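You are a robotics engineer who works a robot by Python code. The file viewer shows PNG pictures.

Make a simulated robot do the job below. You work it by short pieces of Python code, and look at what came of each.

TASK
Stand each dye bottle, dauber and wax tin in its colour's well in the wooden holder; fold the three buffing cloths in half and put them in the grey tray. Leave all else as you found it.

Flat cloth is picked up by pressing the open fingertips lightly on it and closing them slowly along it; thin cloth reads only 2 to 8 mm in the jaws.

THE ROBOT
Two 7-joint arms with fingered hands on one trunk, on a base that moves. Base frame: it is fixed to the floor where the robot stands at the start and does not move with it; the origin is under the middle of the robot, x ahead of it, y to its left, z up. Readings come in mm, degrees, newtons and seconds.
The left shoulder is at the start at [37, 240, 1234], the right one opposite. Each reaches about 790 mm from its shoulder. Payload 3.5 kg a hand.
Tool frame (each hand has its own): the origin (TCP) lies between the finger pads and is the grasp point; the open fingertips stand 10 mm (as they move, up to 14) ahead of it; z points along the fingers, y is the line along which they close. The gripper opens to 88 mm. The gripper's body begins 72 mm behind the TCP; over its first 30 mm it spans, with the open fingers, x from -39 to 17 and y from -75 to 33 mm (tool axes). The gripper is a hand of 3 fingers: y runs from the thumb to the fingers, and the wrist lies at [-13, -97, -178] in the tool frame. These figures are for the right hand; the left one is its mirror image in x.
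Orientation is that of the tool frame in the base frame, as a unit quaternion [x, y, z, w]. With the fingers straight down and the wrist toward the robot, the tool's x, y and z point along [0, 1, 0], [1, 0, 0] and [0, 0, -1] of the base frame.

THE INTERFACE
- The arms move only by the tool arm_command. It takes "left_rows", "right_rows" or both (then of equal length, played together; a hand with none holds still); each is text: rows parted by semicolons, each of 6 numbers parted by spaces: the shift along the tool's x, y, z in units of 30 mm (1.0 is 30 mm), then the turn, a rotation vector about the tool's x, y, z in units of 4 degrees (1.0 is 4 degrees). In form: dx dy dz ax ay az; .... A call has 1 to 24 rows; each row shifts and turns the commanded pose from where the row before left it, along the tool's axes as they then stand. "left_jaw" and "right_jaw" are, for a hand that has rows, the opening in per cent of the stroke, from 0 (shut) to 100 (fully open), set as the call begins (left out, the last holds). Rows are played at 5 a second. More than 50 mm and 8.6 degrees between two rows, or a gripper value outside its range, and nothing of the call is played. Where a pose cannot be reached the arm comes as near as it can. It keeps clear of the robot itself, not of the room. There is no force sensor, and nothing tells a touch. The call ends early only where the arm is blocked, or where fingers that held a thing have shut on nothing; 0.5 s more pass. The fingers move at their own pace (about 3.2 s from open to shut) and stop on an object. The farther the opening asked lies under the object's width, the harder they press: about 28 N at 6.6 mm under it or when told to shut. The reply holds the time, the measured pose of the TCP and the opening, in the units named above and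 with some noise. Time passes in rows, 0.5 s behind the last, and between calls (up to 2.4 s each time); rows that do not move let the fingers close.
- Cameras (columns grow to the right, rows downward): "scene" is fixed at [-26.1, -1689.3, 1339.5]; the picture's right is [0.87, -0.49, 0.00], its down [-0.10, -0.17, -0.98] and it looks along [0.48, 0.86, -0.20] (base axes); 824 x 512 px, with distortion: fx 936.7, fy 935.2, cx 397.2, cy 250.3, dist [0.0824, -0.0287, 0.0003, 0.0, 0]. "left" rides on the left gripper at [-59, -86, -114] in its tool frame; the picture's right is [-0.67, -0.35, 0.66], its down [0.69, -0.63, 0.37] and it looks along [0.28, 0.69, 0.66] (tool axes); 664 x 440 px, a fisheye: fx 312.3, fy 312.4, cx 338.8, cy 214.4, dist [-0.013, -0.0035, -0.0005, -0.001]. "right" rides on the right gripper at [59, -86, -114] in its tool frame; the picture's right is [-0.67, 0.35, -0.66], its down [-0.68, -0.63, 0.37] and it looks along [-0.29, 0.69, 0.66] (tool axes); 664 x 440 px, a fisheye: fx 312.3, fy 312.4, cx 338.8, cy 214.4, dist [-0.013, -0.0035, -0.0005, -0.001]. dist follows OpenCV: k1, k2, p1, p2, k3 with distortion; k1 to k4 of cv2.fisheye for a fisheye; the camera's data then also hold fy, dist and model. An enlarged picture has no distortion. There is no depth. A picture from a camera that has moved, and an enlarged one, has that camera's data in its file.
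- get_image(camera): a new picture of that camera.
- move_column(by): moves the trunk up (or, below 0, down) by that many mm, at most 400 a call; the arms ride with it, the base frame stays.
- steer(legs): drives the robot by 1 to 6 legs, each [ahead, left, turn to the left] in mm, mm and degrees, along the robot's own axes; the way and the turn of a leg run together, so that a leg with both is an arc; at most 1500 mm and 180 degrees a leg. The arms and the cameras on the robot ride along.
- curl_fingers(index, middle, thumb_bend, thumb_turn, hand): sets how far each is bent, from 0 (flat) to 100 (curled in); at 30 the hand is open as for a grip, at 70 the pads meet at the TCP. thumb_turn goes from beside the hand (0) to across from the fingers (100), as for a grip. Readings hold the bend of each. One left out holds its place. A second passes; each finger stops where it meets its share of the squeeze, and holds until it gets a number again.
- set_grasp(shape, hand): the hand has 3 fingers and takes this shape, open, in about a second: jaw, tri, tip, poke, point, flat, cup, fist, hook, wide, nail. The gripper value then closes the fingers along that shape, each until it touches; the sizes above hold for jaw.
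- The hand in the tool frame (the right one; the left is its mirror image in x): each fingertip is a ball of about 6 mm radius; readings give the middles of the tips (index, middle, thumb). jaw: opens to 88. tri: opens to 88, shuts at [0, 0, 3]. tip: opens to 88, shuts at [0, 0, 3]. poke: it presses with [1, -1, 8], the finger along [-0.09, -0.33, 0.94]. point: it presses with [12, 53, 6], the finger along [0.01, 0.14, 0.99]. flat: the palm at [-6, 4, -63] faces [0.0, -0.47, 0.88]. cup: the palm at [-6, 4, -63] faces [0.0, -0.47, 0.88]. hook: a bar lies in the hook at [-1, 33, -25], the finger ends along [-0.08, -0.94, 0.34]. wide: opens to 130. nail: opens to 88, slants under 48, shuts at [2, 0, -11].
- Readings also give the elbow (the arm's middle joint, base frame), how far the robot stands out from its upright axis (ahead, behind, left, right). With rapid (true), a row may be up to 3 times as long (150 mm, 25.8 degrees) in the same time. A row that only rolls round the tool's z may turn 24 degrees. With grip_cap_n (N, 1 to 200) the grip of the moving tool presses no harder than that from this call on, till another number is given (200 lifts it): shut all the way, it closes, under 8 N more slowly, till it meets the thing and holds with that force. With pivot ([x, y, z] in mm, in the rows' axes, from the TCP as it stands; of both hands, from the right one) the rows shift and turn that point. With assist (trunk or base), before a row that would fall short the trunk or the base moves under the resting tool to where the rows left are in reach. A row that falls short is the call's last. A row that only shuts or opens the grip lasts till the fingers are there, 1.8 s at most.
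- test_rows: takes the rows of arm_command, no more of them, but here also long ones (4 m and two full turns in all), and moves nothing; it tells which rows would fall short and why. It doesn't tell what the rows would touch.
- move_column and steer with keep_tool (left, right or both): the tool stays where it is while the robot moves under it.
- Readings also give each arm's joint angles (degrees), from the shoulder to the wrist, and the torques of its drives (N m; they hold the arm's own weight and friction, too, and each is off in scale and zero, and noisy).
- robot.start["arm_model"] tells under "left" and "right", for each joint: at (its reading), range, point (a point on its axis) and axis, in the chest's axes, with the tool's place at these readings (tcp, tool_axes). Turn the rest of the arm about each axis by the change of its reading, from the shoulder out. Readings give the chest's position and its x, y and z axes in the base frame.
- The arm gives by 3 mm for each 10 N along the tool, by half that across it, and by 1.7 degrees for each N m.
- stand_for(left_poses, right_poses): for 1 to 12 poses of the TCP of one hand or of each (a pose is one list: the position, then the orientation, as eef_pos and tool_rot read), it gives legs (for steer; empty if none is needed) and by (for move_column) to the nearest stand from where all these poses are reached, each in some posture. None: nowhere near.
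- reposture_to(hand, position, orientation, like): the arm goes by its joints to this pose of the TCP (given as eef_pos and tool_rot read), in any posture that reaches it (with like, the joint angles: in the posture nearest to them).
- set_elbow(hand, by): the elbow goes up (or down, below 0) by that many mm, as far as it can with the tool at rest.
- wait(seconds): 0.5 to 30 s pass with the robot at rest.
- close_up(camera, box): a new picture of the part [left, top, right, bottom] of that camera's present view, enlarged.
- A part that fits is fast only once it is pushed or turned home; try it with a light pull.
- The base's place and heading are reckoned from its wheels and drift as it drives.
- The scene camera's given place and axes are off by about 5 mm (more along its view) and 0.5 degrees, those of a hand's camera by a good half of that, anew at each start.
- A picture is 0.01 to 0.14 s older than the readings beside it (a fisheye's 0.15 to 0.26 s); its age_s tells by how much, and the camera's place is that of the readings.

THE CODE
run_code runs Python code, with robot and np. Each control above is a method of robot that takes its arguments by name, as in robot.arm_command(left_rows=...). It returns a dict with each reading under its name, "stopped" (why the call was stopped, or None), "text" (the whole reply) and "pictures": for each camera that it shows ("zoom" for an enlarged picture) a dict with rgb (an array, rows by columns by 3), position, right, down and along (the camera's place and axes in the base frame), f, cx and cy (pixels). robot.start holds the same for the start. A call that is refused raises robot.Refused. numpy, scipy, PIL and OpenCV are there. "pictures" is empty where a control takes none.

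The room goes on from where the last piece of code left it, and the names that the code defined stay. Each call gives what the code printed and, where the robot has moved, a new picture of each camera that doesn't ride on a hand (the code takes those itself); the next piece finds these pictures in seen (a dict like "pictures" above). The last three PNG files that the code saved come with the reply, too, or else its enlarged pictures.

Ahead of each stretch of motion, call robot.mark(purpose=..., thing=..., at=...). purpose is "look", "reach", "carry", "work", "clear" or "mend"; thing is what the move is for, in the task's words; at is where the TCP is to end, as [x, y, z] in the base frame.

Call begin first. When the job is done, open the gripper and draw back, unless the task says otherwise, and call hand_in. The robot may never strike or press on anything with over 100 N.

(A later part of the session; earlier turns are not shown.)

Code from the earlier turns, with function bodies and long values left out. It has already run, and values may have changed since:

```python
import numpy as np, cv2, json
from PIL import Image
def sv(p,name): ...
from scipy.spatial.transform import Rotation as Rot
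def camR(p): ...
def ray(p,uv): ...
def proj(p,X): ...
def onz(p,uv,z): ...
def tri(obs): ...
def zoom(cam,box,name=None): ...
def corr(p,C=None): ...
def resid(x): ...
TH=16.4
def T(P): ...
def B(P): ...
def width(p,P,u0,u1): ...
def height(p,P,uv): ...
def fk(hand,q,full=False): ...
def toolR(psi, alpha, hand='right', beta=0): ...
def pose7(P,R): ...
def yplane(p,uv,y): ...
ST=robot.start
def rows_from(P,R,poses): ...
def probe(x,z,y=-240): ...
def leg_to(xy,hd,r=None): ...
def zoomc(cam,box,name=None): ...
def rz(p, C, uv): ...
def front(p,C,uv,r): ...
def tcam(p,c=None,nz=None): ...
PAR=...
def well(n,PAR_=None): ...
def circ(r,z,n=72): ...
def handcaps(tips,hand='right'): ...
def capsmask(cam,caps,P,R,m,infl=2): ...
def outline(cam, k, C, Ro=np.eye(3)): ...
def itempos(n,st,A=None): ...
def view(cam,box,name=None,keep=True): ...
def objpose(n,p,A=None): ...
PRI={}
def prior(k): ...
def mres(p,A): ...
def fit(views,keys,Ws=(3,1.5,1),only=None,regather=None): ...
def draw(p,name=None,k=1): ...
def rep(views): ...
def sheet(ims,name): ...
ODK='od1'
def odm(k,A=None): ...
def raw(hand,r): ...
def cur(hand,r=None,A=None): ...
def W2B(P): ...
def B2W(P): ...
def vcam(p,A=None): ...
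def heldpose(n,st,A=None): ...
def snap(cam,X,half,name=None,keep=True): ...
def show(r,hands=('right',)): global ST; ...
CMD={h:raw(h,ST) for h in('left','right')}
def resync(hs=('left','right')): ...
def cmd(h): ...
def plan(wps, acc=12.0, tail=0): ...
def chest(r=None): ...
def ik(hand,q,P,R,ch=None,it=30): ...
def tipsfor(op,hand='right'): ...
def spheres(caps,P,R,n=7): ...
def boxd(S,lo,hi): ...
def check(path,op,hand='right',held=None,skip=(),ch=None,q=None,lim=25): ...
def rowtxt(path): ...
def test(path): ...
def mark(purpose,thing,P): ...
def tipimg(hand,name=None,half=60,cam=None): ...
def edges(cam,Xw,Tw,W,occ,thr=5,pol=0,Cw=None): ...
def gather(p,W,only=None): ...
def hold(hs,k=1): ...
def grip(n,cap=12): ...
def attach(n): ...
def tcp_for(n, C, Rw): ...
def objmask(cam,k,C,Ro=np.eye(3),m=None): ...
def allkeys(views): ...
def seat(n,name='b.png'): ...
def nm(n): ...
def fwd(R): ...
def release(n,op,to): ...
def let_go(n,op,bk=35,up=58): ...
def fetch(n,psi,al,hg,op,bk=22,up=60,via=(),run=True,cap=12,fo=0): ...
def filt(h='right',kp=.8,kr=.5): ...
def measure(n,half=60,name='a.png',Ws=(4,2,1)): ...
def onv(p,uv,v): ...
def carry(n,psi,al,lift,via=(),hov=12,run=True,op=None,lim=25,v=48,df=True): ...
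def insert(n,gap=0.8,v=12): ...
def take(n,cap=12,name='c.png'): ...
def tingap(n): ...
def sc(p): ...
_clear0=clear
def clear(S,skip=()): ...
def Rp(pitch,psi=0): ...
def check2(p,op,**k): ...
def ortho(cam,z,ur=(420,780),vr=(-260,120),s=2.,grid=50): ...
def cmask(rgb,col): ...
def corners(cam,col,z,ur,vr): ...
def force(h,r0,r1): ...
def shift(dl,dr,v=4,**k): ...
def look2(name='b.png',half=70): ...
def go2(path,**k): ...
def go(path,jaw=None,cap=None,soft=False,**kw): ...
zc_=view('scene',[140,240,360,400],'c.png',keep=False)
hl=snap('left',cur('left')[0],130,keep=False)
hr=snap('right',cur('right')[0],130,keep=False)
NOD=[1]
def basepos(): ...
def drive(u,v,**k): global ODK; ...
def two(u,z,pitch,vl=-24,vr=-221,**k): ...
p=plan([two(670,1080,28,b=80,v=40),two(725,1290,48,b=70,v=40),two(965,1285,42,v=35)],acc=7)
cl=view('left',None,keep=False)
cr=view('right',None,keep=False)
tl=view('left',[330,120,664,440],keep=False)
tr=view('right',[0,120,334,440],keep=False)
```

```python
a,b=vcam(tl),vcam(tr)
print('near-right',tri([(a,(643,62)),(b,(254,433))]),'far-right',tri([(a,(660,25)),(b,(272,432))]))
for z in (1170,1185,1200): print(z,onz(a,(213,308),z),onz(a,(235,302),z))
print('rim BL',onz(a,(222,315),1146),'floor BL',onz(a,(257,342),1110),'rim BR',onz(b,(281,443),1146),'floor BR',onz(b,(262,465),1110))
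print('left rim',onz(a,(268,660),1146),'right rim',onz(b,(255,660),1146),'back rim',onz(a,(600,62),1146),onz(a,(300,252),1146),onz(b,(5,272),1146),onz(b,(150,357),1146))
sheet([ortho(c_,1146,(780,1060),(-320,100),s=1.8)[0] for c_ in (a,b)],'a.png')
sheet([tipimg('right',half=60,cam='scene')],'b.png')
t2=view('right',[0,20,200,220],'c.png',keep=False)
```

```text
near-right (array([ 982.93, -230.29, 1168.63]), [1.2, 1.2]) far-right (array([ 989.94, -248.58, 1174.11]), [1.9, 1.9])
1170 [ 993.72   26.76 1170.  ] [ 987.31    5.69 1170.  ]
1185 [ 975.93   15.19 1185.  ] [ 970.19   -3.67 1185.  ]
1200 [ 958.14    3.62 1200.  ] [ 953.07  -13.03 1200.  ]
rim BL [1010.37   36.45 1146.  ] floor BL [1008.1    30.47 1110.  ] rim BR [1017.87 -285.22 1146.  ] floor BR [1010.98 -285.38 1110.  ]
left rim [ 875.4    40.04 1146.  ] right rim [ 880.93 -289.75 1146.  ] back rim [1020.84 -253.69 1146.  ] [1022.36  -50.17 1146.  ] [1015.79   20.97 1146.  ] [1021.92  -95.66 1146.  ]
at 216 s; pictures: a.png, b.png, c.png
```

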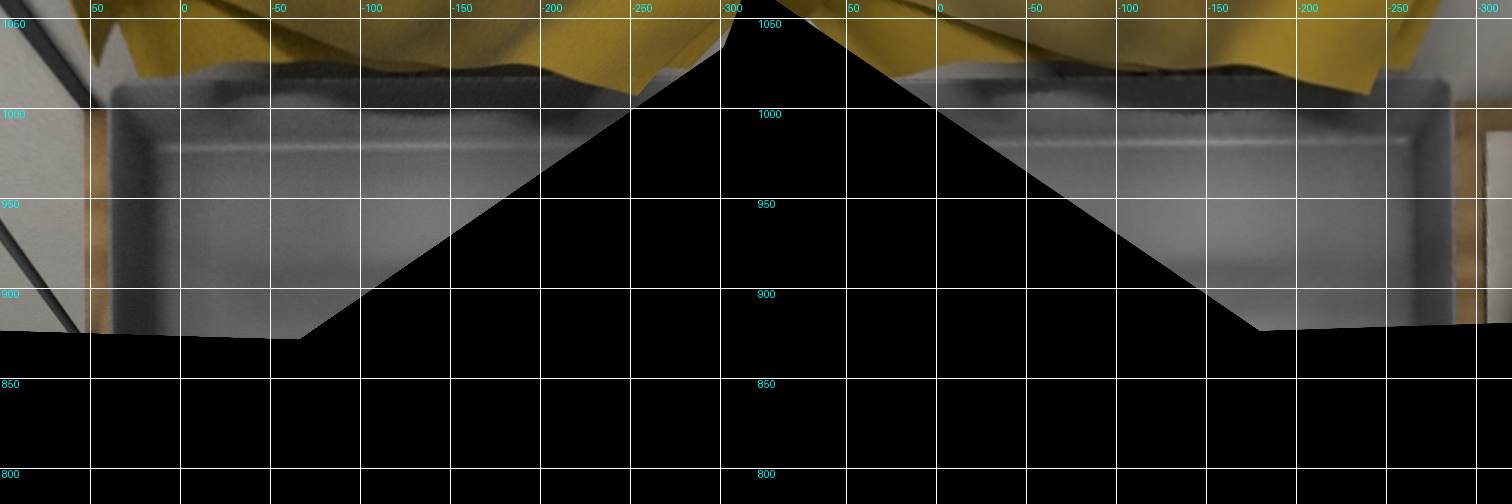

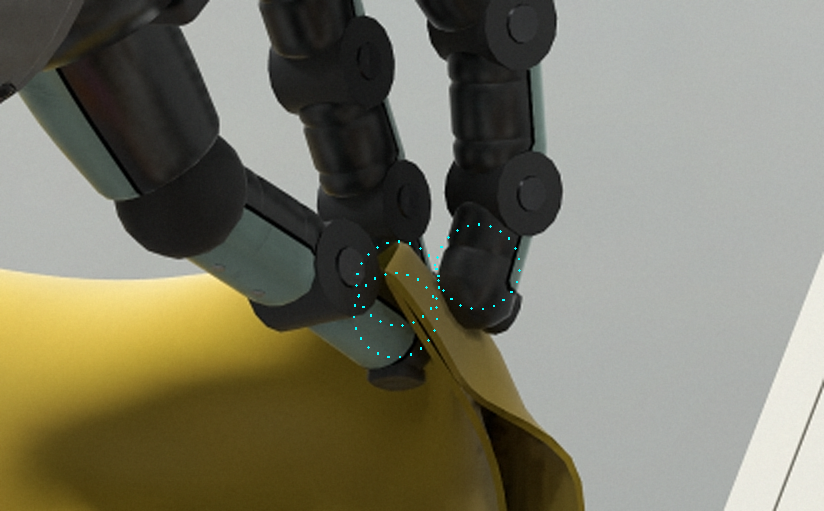

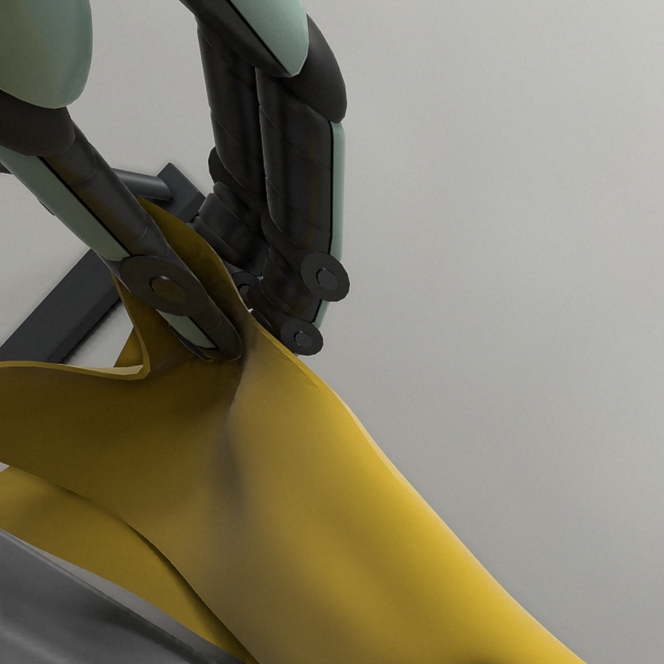

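```python
def clear(S,skip=()):
    o=_clear0(S,skip)
    o['trayF']=boxd(S,[811,-288,1107],[816,39,1147]); o['trayB']=boxd(S,[1012,-288,1107],[1018,39,1147]); o['trayL']=boxd(S,[811,34,1107],[1018,39,1147]); o['trayR']=boxd(S,[811,-288,1107],[1018,-283,1147])
    o['sheet']=min(boxd(S,[840+t*170,-735,1107+t*280],[845+t*170+17,-315,1107+t*280+28]) for t in np.arange(0,1,.1))
    o['bracket']=min((np.linalg.norm(S[:,:3]-(np.array([1034,80,1300.])*(1-t)+np.array([850,80,1108.])*t),axis=1)-S[:,3]-5).min() for t in np.linspace(0,1,15))
    return {k:v for k,v in o.items() if k not in skip}
for h in CMD: filt(h,1,0)
kw=dict(vl=-27,vr=-223.5)
p=plan([two(968,1238,40,b=14,v=16,**kw),two(946,1212,34,b=15,v=14,**kw),two(908,1178,22,b=15,v=14,**kw),two(882,1143,11,b=10,v=13,**kw),two(873,1129,6,v=8,**kw)],acc=5)
if check2(p,2,lim=40): go(p)
def trayviews(nm1='b.png'):
    tl=view('left',[250,0,664,400],keep=False); tr=view('right',[0,0,414,400],keep=False); sheet([Image.fromarray(tl['rgb']),Image.fromarray(tr['rgb'])],nm1); return tl,tr
tl,tr=trayviews(); zt_=view('scene',[260,80,430,190],'c.png',keep=False)
```

```text
left rows 23 ik err 0.3 elbow z [1248, 1244, 1238, 1233, 1228, 1224, 1221, 1219, 1217, 1215, 1214, 1212, 1211, 1210, 1208, 1207, 1206, 1205, 1204, 1203, 1203, 1203, 1202] q [ 78.  31. -44.  73.  69. -98.  77.]
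   ['hand-shelf 10 @23', 'hand-trayF 19 @23']
right rows 23 ik err 0.3 elbow z [1238, 1233, 1226, 1220, 1216, 1211, 1208, 1205, 1203, 1201, 1199, 1197, 1196, 1194, 1193, 1191, 1190, 1189, 1188, 1187, 1187, 1187, 1186] q [  75.   29.  -37.   74.   66. -101.   74.]
   ['hand-shelf 10 @23', 'hand-trayF 19 @23']
TEST every row is in reach
t 221.4 stopped None chest [ 212.11 -121.74 1233.9 ] bow 3.4 trunk [-309.0, 146.0]
  left P [ 872.43  -27.58 1131.7 ] open 0.0 elbow [ 562.  179. 1205.] q [77.7, 31.4, -43.4, 74.0, 69.6, -98.0, 76.7]
  right P [ 872.66 -223.93 1130.5 ] open 0.0 elbow [ 560. -418. 1192.] q [75.4, 29.6, -38.4, 74.1, 67.3, -100.8, 75.0]
   err [-0.57 -0.58  2.7 ] [-0.3  -0.26 -0.34] [[-5.2, 9.3, 4.3], [9.5, 1.7, 1.3], [-3.1, -1.7, 1.8]]
   err [-0.34 -0.43  1.5 ] [ 0.05  0.02 -0.1 ] [[5.0, 0.3, 2.9], [-10.3, 1.0, 1.9], [-0.3, -8.7, 2.0]]
at 222 s; pictures: scene, b.png, c.png
```

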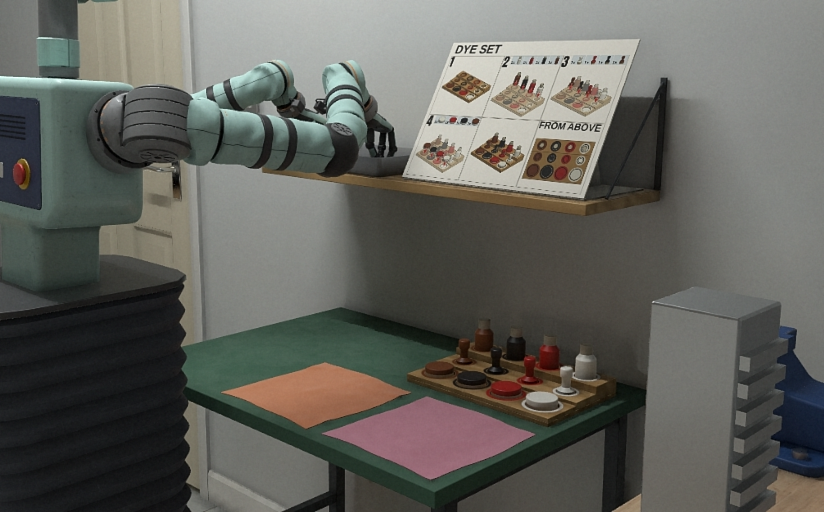

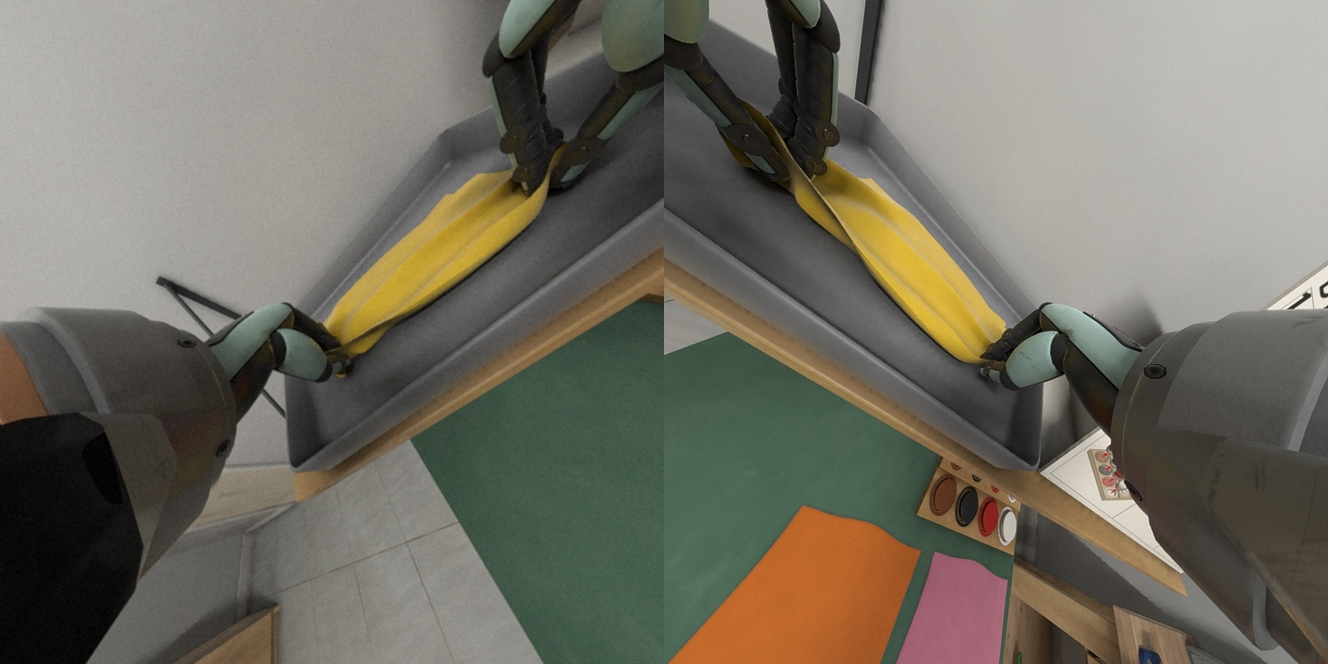

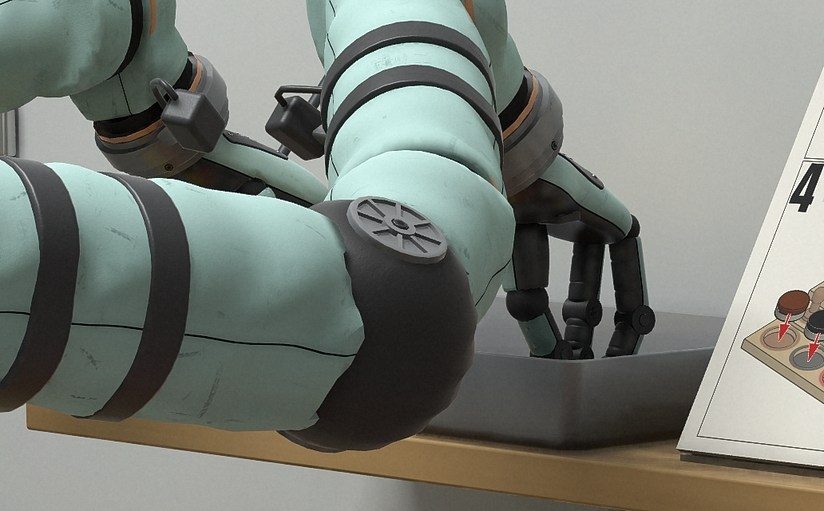

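```python
def trayortho(ps,z=1114,name='a.png'):
    sheet([ortho(vcam(p),z,(790,1040),(-310,60),s=2.1)[0] for p in ps],name)
t3=snap('left',[915,-170,1115],110,keep=False); t4=snap('right',[915,-70,1115],110,keep=False)
sheet([Image.fromarray(t3['rgb']),Image.fromarray(t4['rgb'])],'b.png'); trayortho([tl,tr])
print(ST['left_joint torques'],ST['right_joint torques'])
```

```text
[13.26, 3.5, 3.65, -0.96, 0.28, -0.06, -0.15] [13.21, 3.84, 2.98, 1.95, -0.01, 0.12, -0.05]
at 222 s; pictures: b.png, a.png
```

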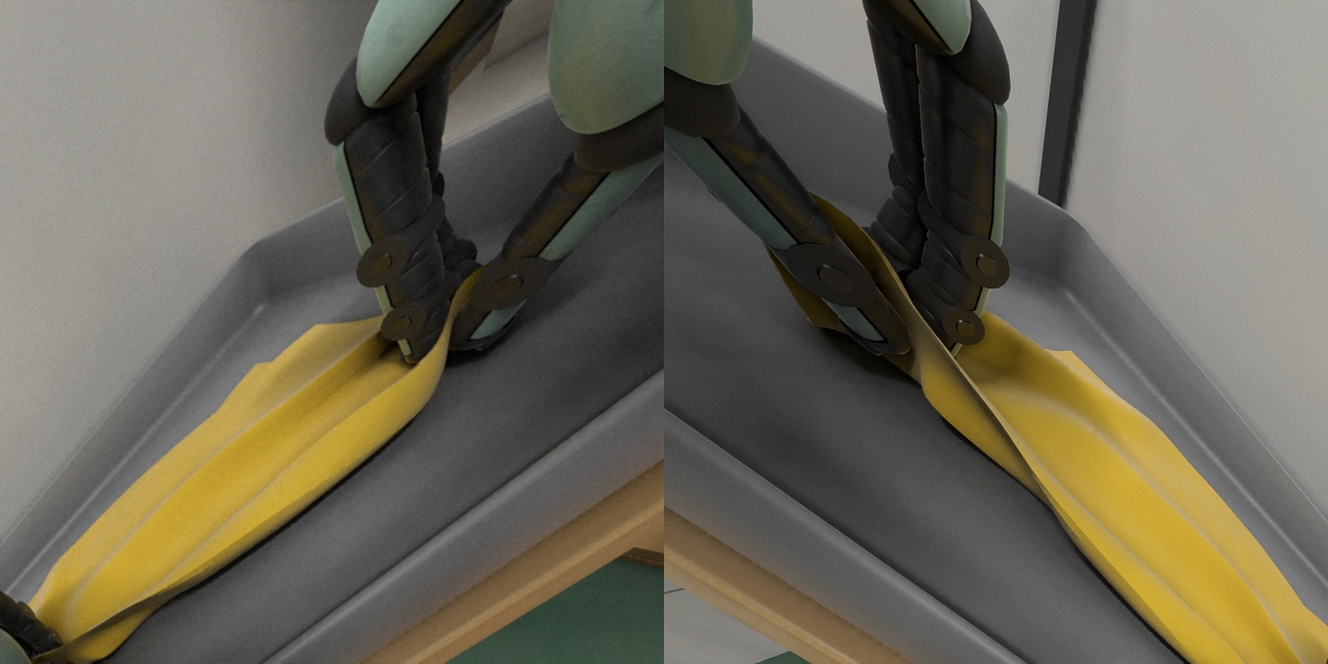

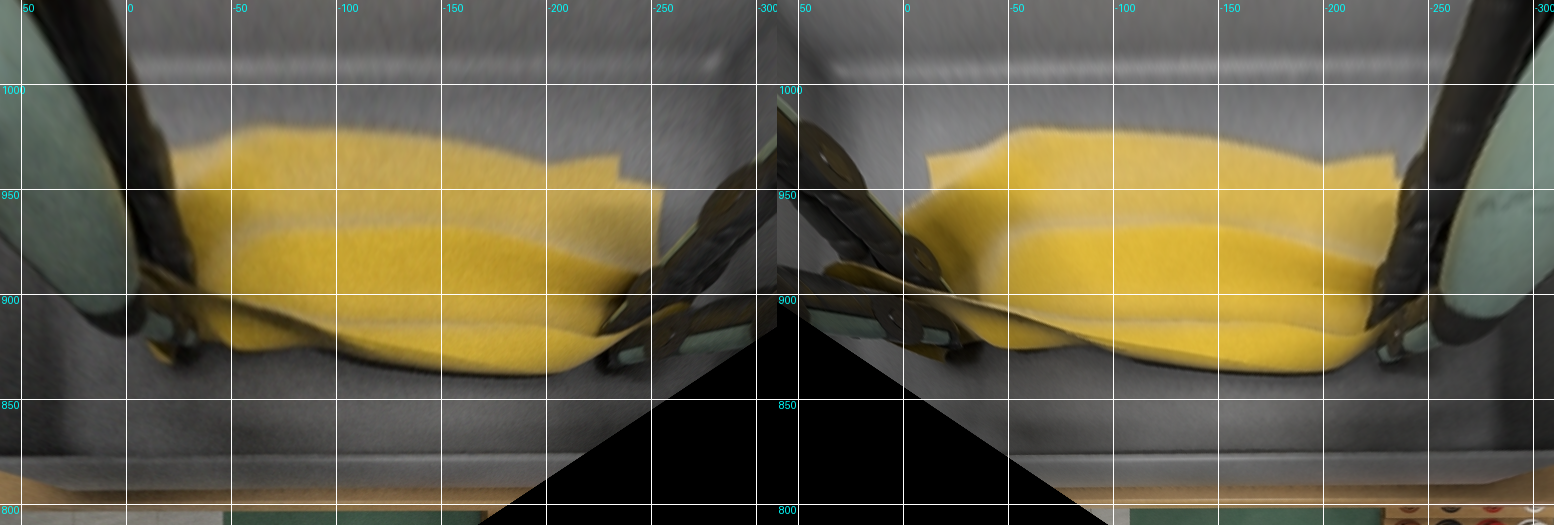

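```python
for h in CMD: filt(h,.8,.5)
kw=dict(vl=-26,vr=-224.5)
p=plan([two(855,1135,2,v=6,**kw)],acc=4)
if check2(p,2,lim=40): go(p)
tl,tr=trayviews(); t3=snap('left',[915,-170,1115],110,keep=False); t4=snap('right',[915,-70,1115],110,keep=False)
sheet([Image.fromarray(t3['rgb']),Image.fromarray(t4['rgb'])],'b.png'); trayortho([tl,tr])
```

```text
left rows 5 ik err 0.1 elbow z [1205, 1206, 1207, 1208, 1209] q [  78.   32.  -43.   75.   76. -104.   79.]
   ['hand-shelf 13 @1', 'hand-trayF 14 @5']
right rows 5 ik err 0.1 elbow z [1192, 1192, 1193, 1194, 1195] q [  76.   30.  -38.   75.   73. -107.   77.]
   ['hand-shelf 12 @1', 'hand-trayF 14 @5', 'hand-trayR 40 @5']
TEST every row is in reach
t 223.0 stopped None chest [ 213.59 -120.93 1233.8 ] bow 3.5 trunk [-309.0, 146.0]
  left P [ 855.3   -25.59 1133.2 ] open 0.0 elbow [ 562.  181. 1209.] q [78.3, 31.9, -42.7, 75.5, 76.2, -104.8, 80.0]
  right P [ 855.59 -224.25 1133.1 ] open 0.0 elbow [ 560. -421. 1194.] q [75.6, 30.3, -37.5, 76.2, 73.4, -107.6, 78.2]
   err [ 0.3   0.41 -1.8 ] [-0.16  0.3   0.13] [[-5.2, 9.3, 4.3], [9.5, 1.7, 1.3], [-3.1, -1.7, 1.8]]
   err [ 0.59  0.25 -1.9 ] [ 0.11 -0.06 -0.03] [[5.0, 0.3, 2.9], [-10.3, 1.0, 1.9], [-0.3, -8.7, 2.0]]
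at 223 s; pictures: scene, b.png, a.png
```

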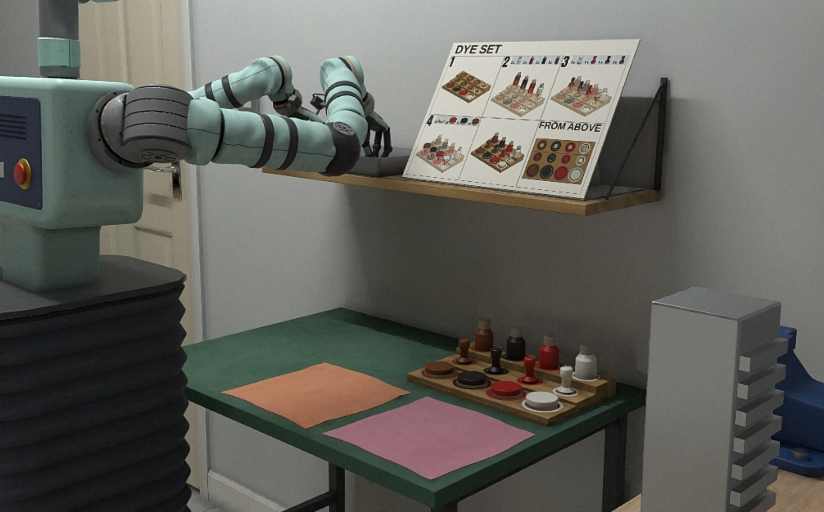

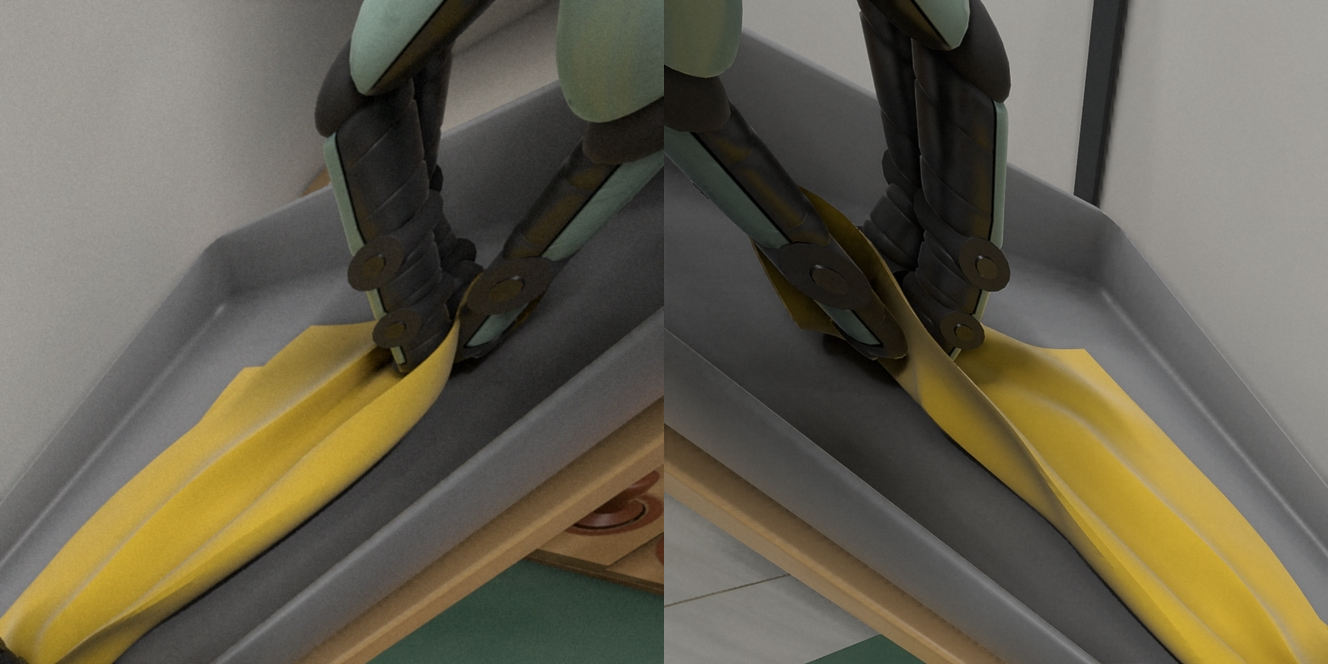

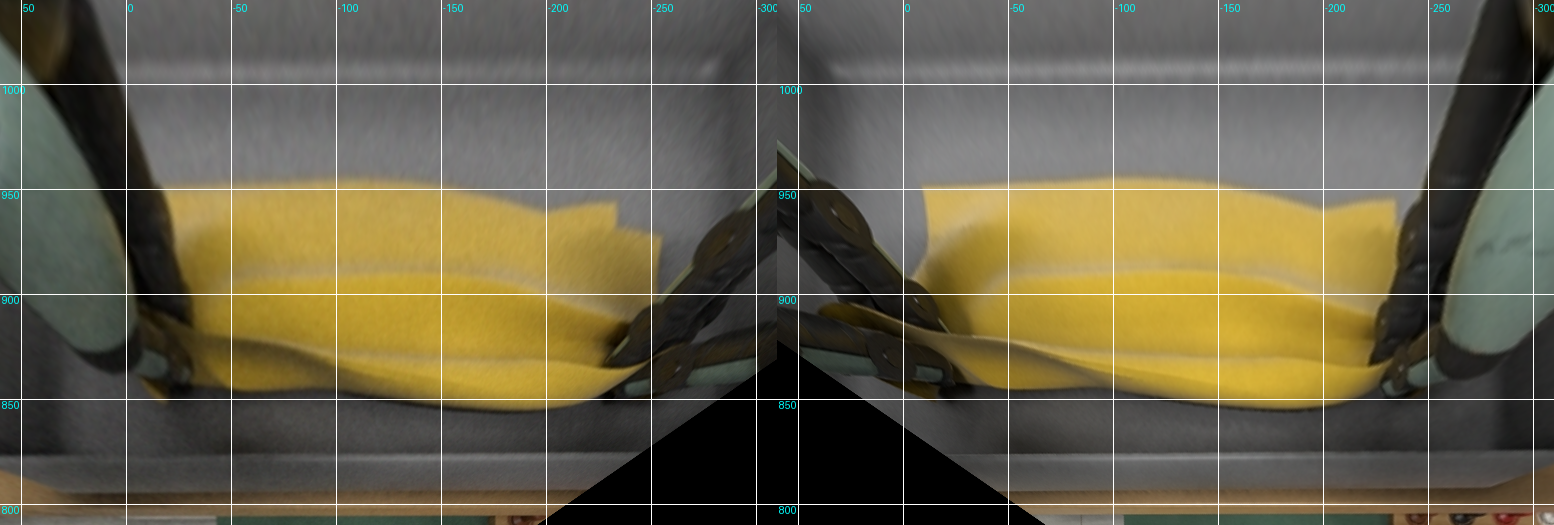

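```python
for h in CMD: filt(h,1,.5)
mark('clear','yellow buffing cloth',[850,-224,1215])
p=plan([two(856,1137,2,v=2,ve=2,**kw),two(854,1165,3,v=8,b=10,**kw),two(845,1215,8,v=16,**kw)],acc=5); p={h:[cmd(h)]*2+v for h,v in p.items()}
if check2(p,22,lim=40): go(p,jaw=22)
def traylook(z=1116):
    a=snap('left',[905,-110,1115],150,keep=False); b=snap('right',[905,-135,1115],150,keep=False)
    sheet([Image.fromarray(a['rgb']),Image.fromarray(b['rgb'])],'b.png'); trayortho([a,b],z); return a,b
tl,tr=traylook()
```

```text
left rows 14 ik err 0.1 elbow z [1207, 1207, 1208, 1209, 1211, 1215, 1218, 1222, 1225, 1228, 1232, 1238, 1241, 1243] q [  84.   35.  -40.   80.   79. -111.   84.]
   ['hand-trayF 8 @1', 'hand-shelf 15 @1']
right rows 14 ik err 0.1 elbow z [1193, 1193, 1194, 1195, 1197, 1201, 1204, 1208, 1211, 1214, 1218, 1223, 1226, 1228] q [  81.   33.  -35.   80.   77. -114.   82.]
   ['hand-trayF 8 @1', 'hand-shelf 14 @1', 'hand-trayR 40 @1']
TEST every row is in reach
t 227.6 stopped None chest [ 213.54 -121.12 1233.3 ] bow 3.5 trunk [-309.0, 146.0]
  left P [ 845.32  -26.22 1215.1 ] open 22.8 elbow [ 563.  187. 1249.] q [84.9, 35.3, -41.7, 80.1, 80.3, -110.6, 84.4]
  right P [ 844.27 -224.48 1215.  ] open 21.8 elbow [ 563. -425. 1230.] q [81.4, 33.0, -35.1, 81.1, 77.5, -114.9, 82.8]
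   err [ 0.32 -0.22  0.1 ] [0.27 0.18 0.04] [[-5.7, 18.0, 2.7], [10.0, 17.4, 3.4], [0.1, -17.8, 2.1]]
   err [-0.73  0.02  0.  ] [-0.25 -0.08 -0.  ] [[4.6, 17.5, 4.1], [-8.9, 17.1, 2.6], [0.6, -17.8, 2.7]]
at 228 s; pictures: scene, b.png, a.png
```

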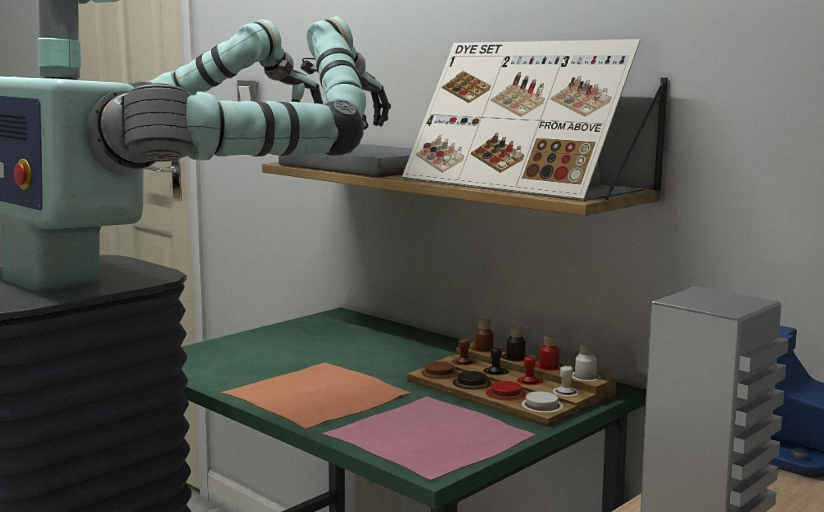

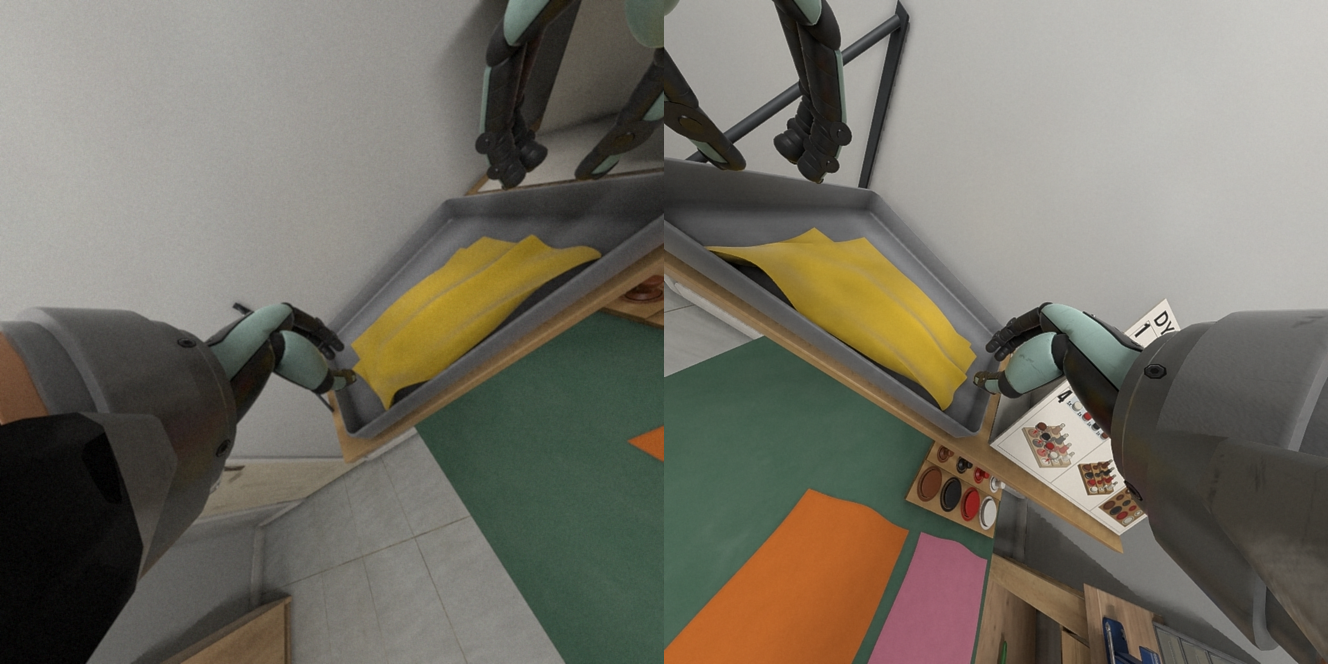

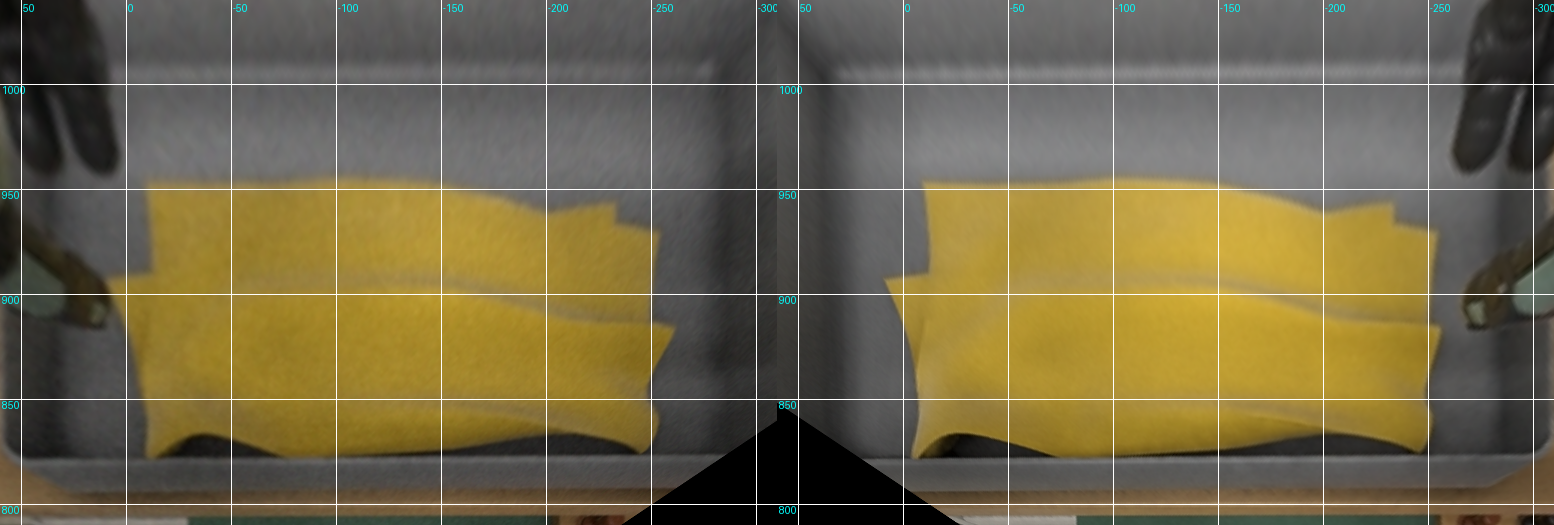

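```python
a1=snap('left',[880,-15,1120],80,keep=False); b1=snap('right',[880,-15,1120],80,keep=False)
a2=snap('left',[880,-235,1120],80,keep=False); b2=snap('right',[880,-235,1120],80,keep=False)
def enh(p,g=1.0):
    x=p['rgb'].astype(float); x=np.clip((x/np.percentile(x,99.5))**g*255,0,255); return Image.fromarray(x.astype(np.uint8))
sheet([enh(a1),enh(b1)],'a.png'); sheet([enh(a2),enh(b2)],'b.png'); zt_=view('scene',[270,125,420,185],'c.png',keep=False)
```

```text
at 228 s; pictures: a.png, b.png, c.png
```

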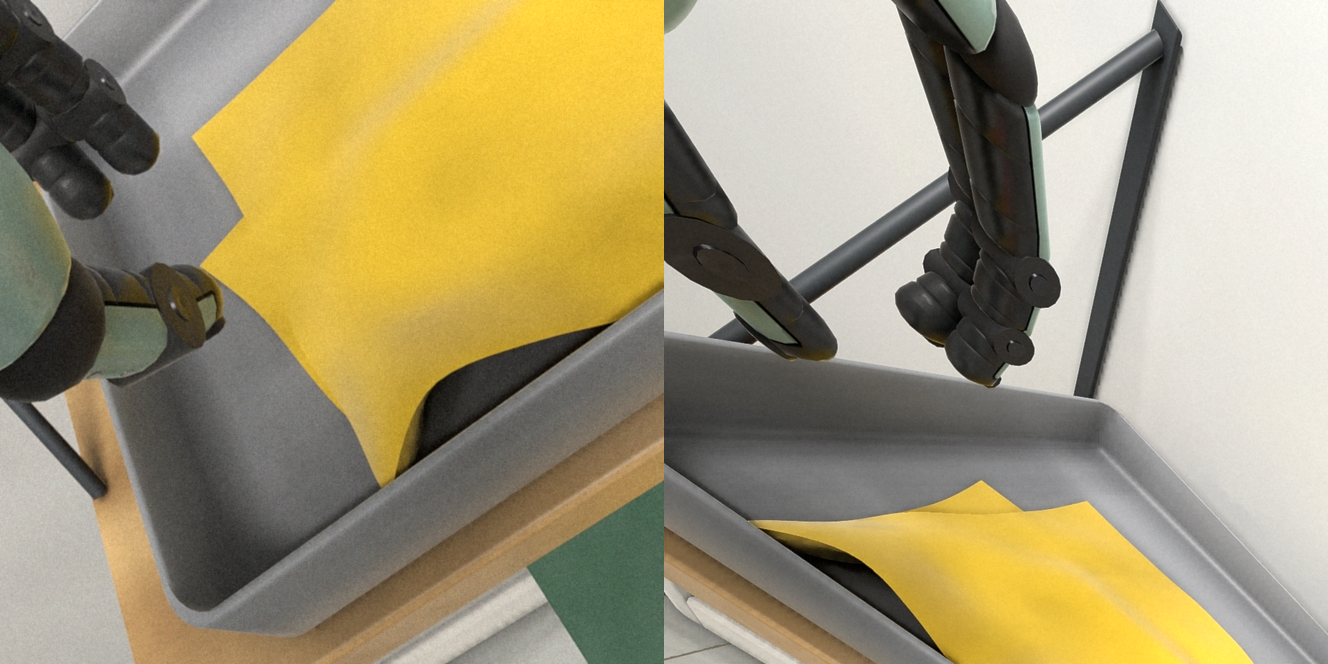

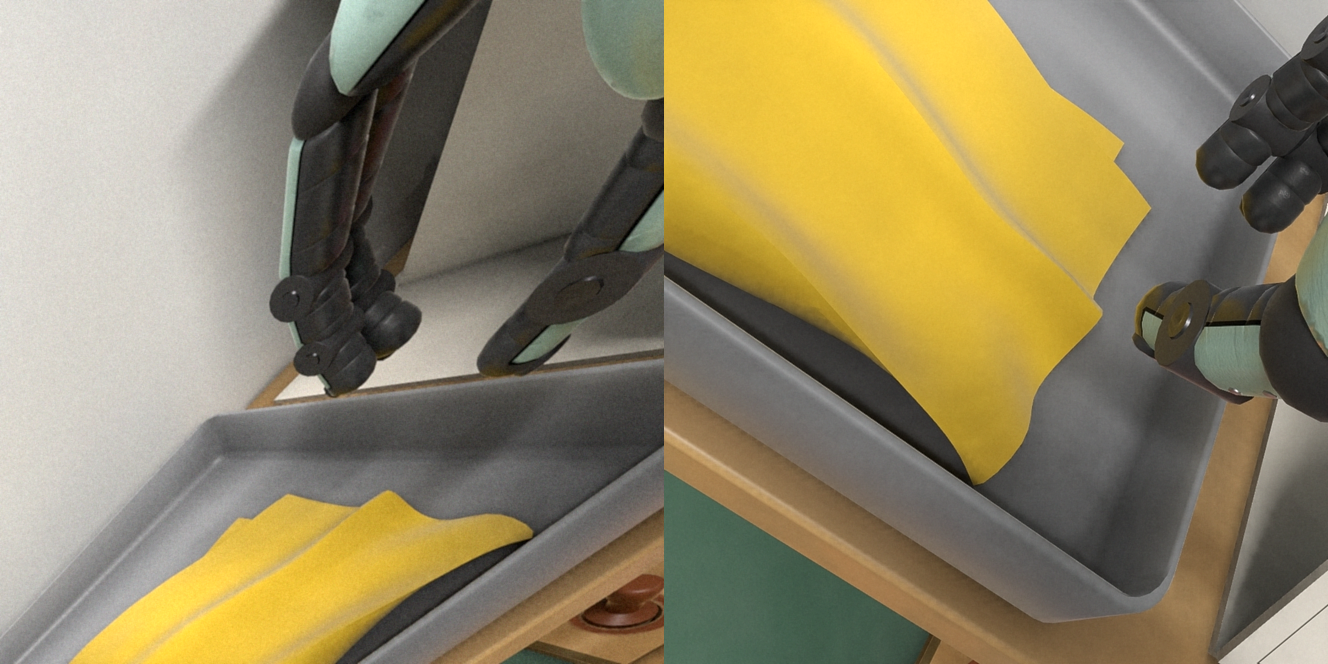

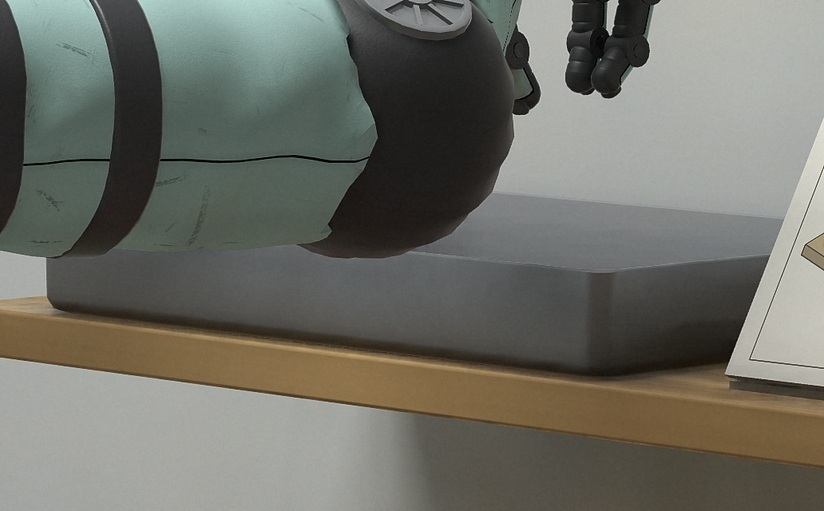

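```python
A1,B1,A2,B2=[vcam(p) for p in (a1,b1,a2,b2)]
for nme,o in dict(Tl=[(A1,(191,137)),(B1,(422,501))],Bl=[(A1,(199,264)),(B1,(318,481))],Fl=[(A1,(388,485)),(B1,(86,521))],notch=[(A1,(244,216)),(B1,(360,511))],Tr=[(A2,(288,494)),(B2,(487,208))],Br=[(A2,(238,518)),(B2,(460,146))],hump=[(A2,(388,491)),(B2,(438,313))],Fr=[(A2,(532,535)),(B2,(312,484))],rimBL=[(A1,(0,0)),(B1,(440,402))],floorBR=[(A2,(219,457)),(B2,(640,110))]).items(): print(nme,tri(o))
mark('mend','yellow buffing cloth',[899,-2,1124])
r=robot.set_grasp(shape='poke',hand='left'); show(r,('left',)); print(r['left_fingertips'],r['left_bend'])
sheet([enh(snap('right',cur('left')[0]+[-20,0,30],90,keep=False)),tipimg('left',half=60)],'a.png')
```

```text
Tl (array([ 954.32,   -8.64, 1113.72]), [0.3, 0.3])
Bl (array([ 909.01,   10.48, 1113.  ]), [0.1, 0.1])
Fl (array([ 815.88,  -17.12, 1131.42]), [0.5, 0.5])
notch (array([ 910.1 ,  -12.36, 1115.63]), [0.5, 0.5])
Tr (array([ 932.18, -256.54, 1111.97]), [0.5, 0.5])
Br (array([ 949.98, -237.42, 1108.15]), [0.1, 0.1])
hump (array([ 875.8 , -251.03, 1126.92]), [0.6, 0.6])
Fr (array([ 825.31, -247.08, 1114.15]), [0.1, 0.1])
rimBL (array([ 931.19,  -22.41, 1208.51]), [11.2, 11.2])
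floorBR (array([1036.82, -300.29, 1105.98]), [10.9, 10.9])
t 229.2 stopped None chest [ 213.57 -121.02 1233.3 ] bow 3.5 trunk [-309.0, 146.0]
  left P [ 845.22  -26.19 1215.1 ] open 0.0 elbow [ 563.  187. 1249.] q [84.9, 35.3, -41.7, 80.1, 80.3, -110.6, 84.4]
[[-2.1, 0.8, 2.6], [8.6, -3.3, -35.2], [-10.1, 1.5, -30.1]] [70.0, 90.0, 100.0, 90.0]
at 229 s; pictures: scene, a.png
```

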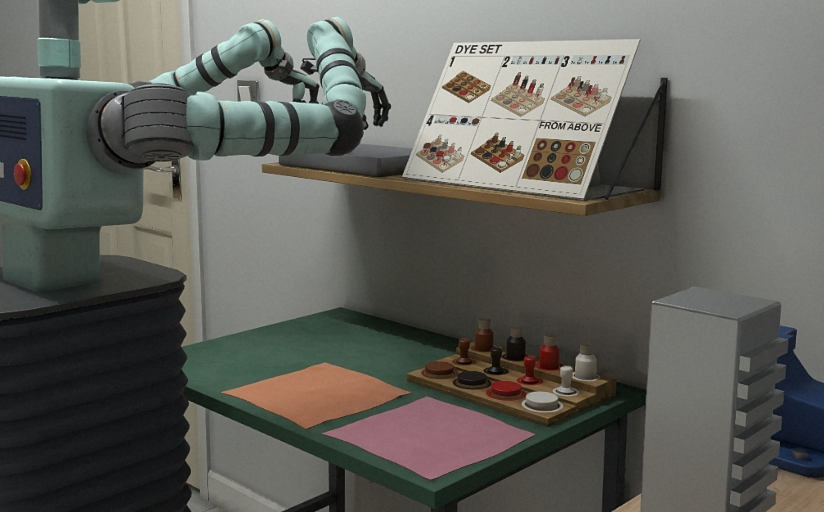

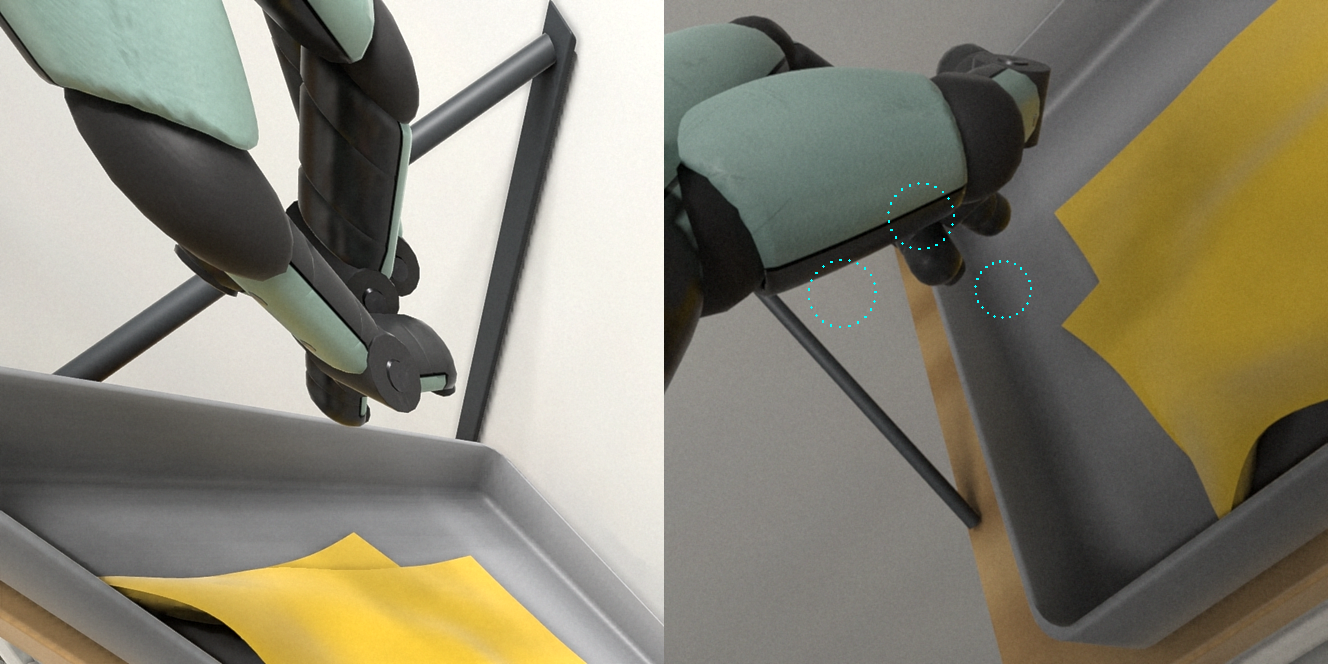

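```python
sheet([enh(snap('right',cur('left')[0]+[-20,0,30],90,keep=False)),tipimg('left',half=60)],'a.png')
```

```text
at 229 s; pictures: a.png
```

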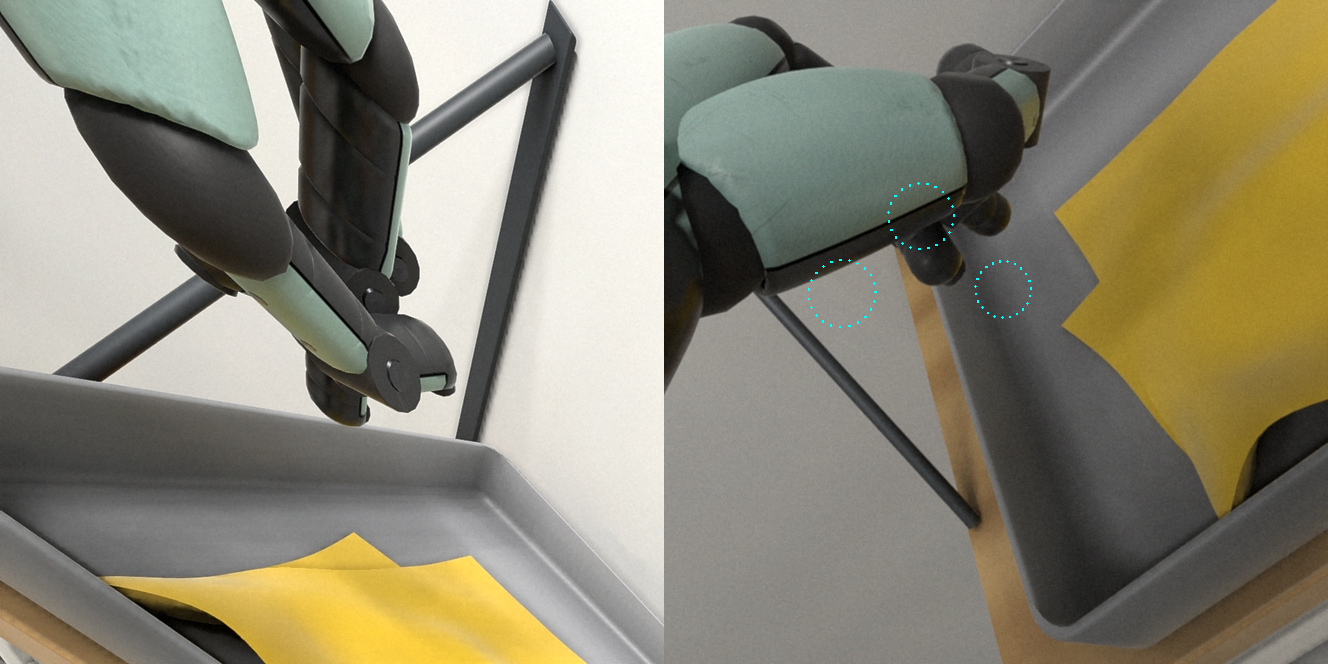

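```python
_hc=handcaps
def check_poke(p,**k):
    global handcaps
    handcaps=lambda tips,hand='right':_hc([[2*(1 if hand=='right' else -1),.8,2.6],[-8*(1 if hand=='right' else -1),-3,-30],[10*(1 if hand=='right' else -1),1.5,-30]],hand)
    try: return check2(p,2,**k)
    finally: handcaps=_hc
filt('left',1,.5)
p=plan([dict(left=(np.array([885,-4,1165.]),Rp(24)),b=20,v=25),dict(left=(np.array([897,1,1130.]),Rp(28)),v=12)],acc=8)
if check_poke(p,lim=30): r0=go(p)
def fl(hand='left',half=45,name='a.png'):
    o='right' if hand=='left' else 'left'; P=cur(hand)[0]
    sheet([tipimg(hand,half=half),tipimg(hand,half=half,cam=o)],name)
fl()
```

```text
left rows 9 ik err 0.2 elbow z [1243, 1235, 1222, 1210, 1201, 1191, 1182, 1175, 1172] q [ 69.  38. -47.  86.  42. -79.  81.]
   ['hand-shelf 13 @9', 'hand-trayL 18 @9', 'hand-trayF 26 @9']
TEST every row is in reach
t 231.4 stopped None chest [ 213.53 -120.8  1233.3 ] bow 3.5 trunk [-309.0, 146.0]
  left P [ 896.93    1.   1129.9 ] open 0.0 elbow [ 542.  223. 1172.] q [69.2, 37.9, -46.4, 86.6, 42.5, -80.3, 80.8]
   err [-0.07 -0.   -0.1 ] [0.19 0.28 0.25] [[-1.9, -0.3, 3.0], [7.8, -2.4, -39.4], [-5.0, -2.3, -34.4]]
at 231 s; pictures: scene, a.png
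```

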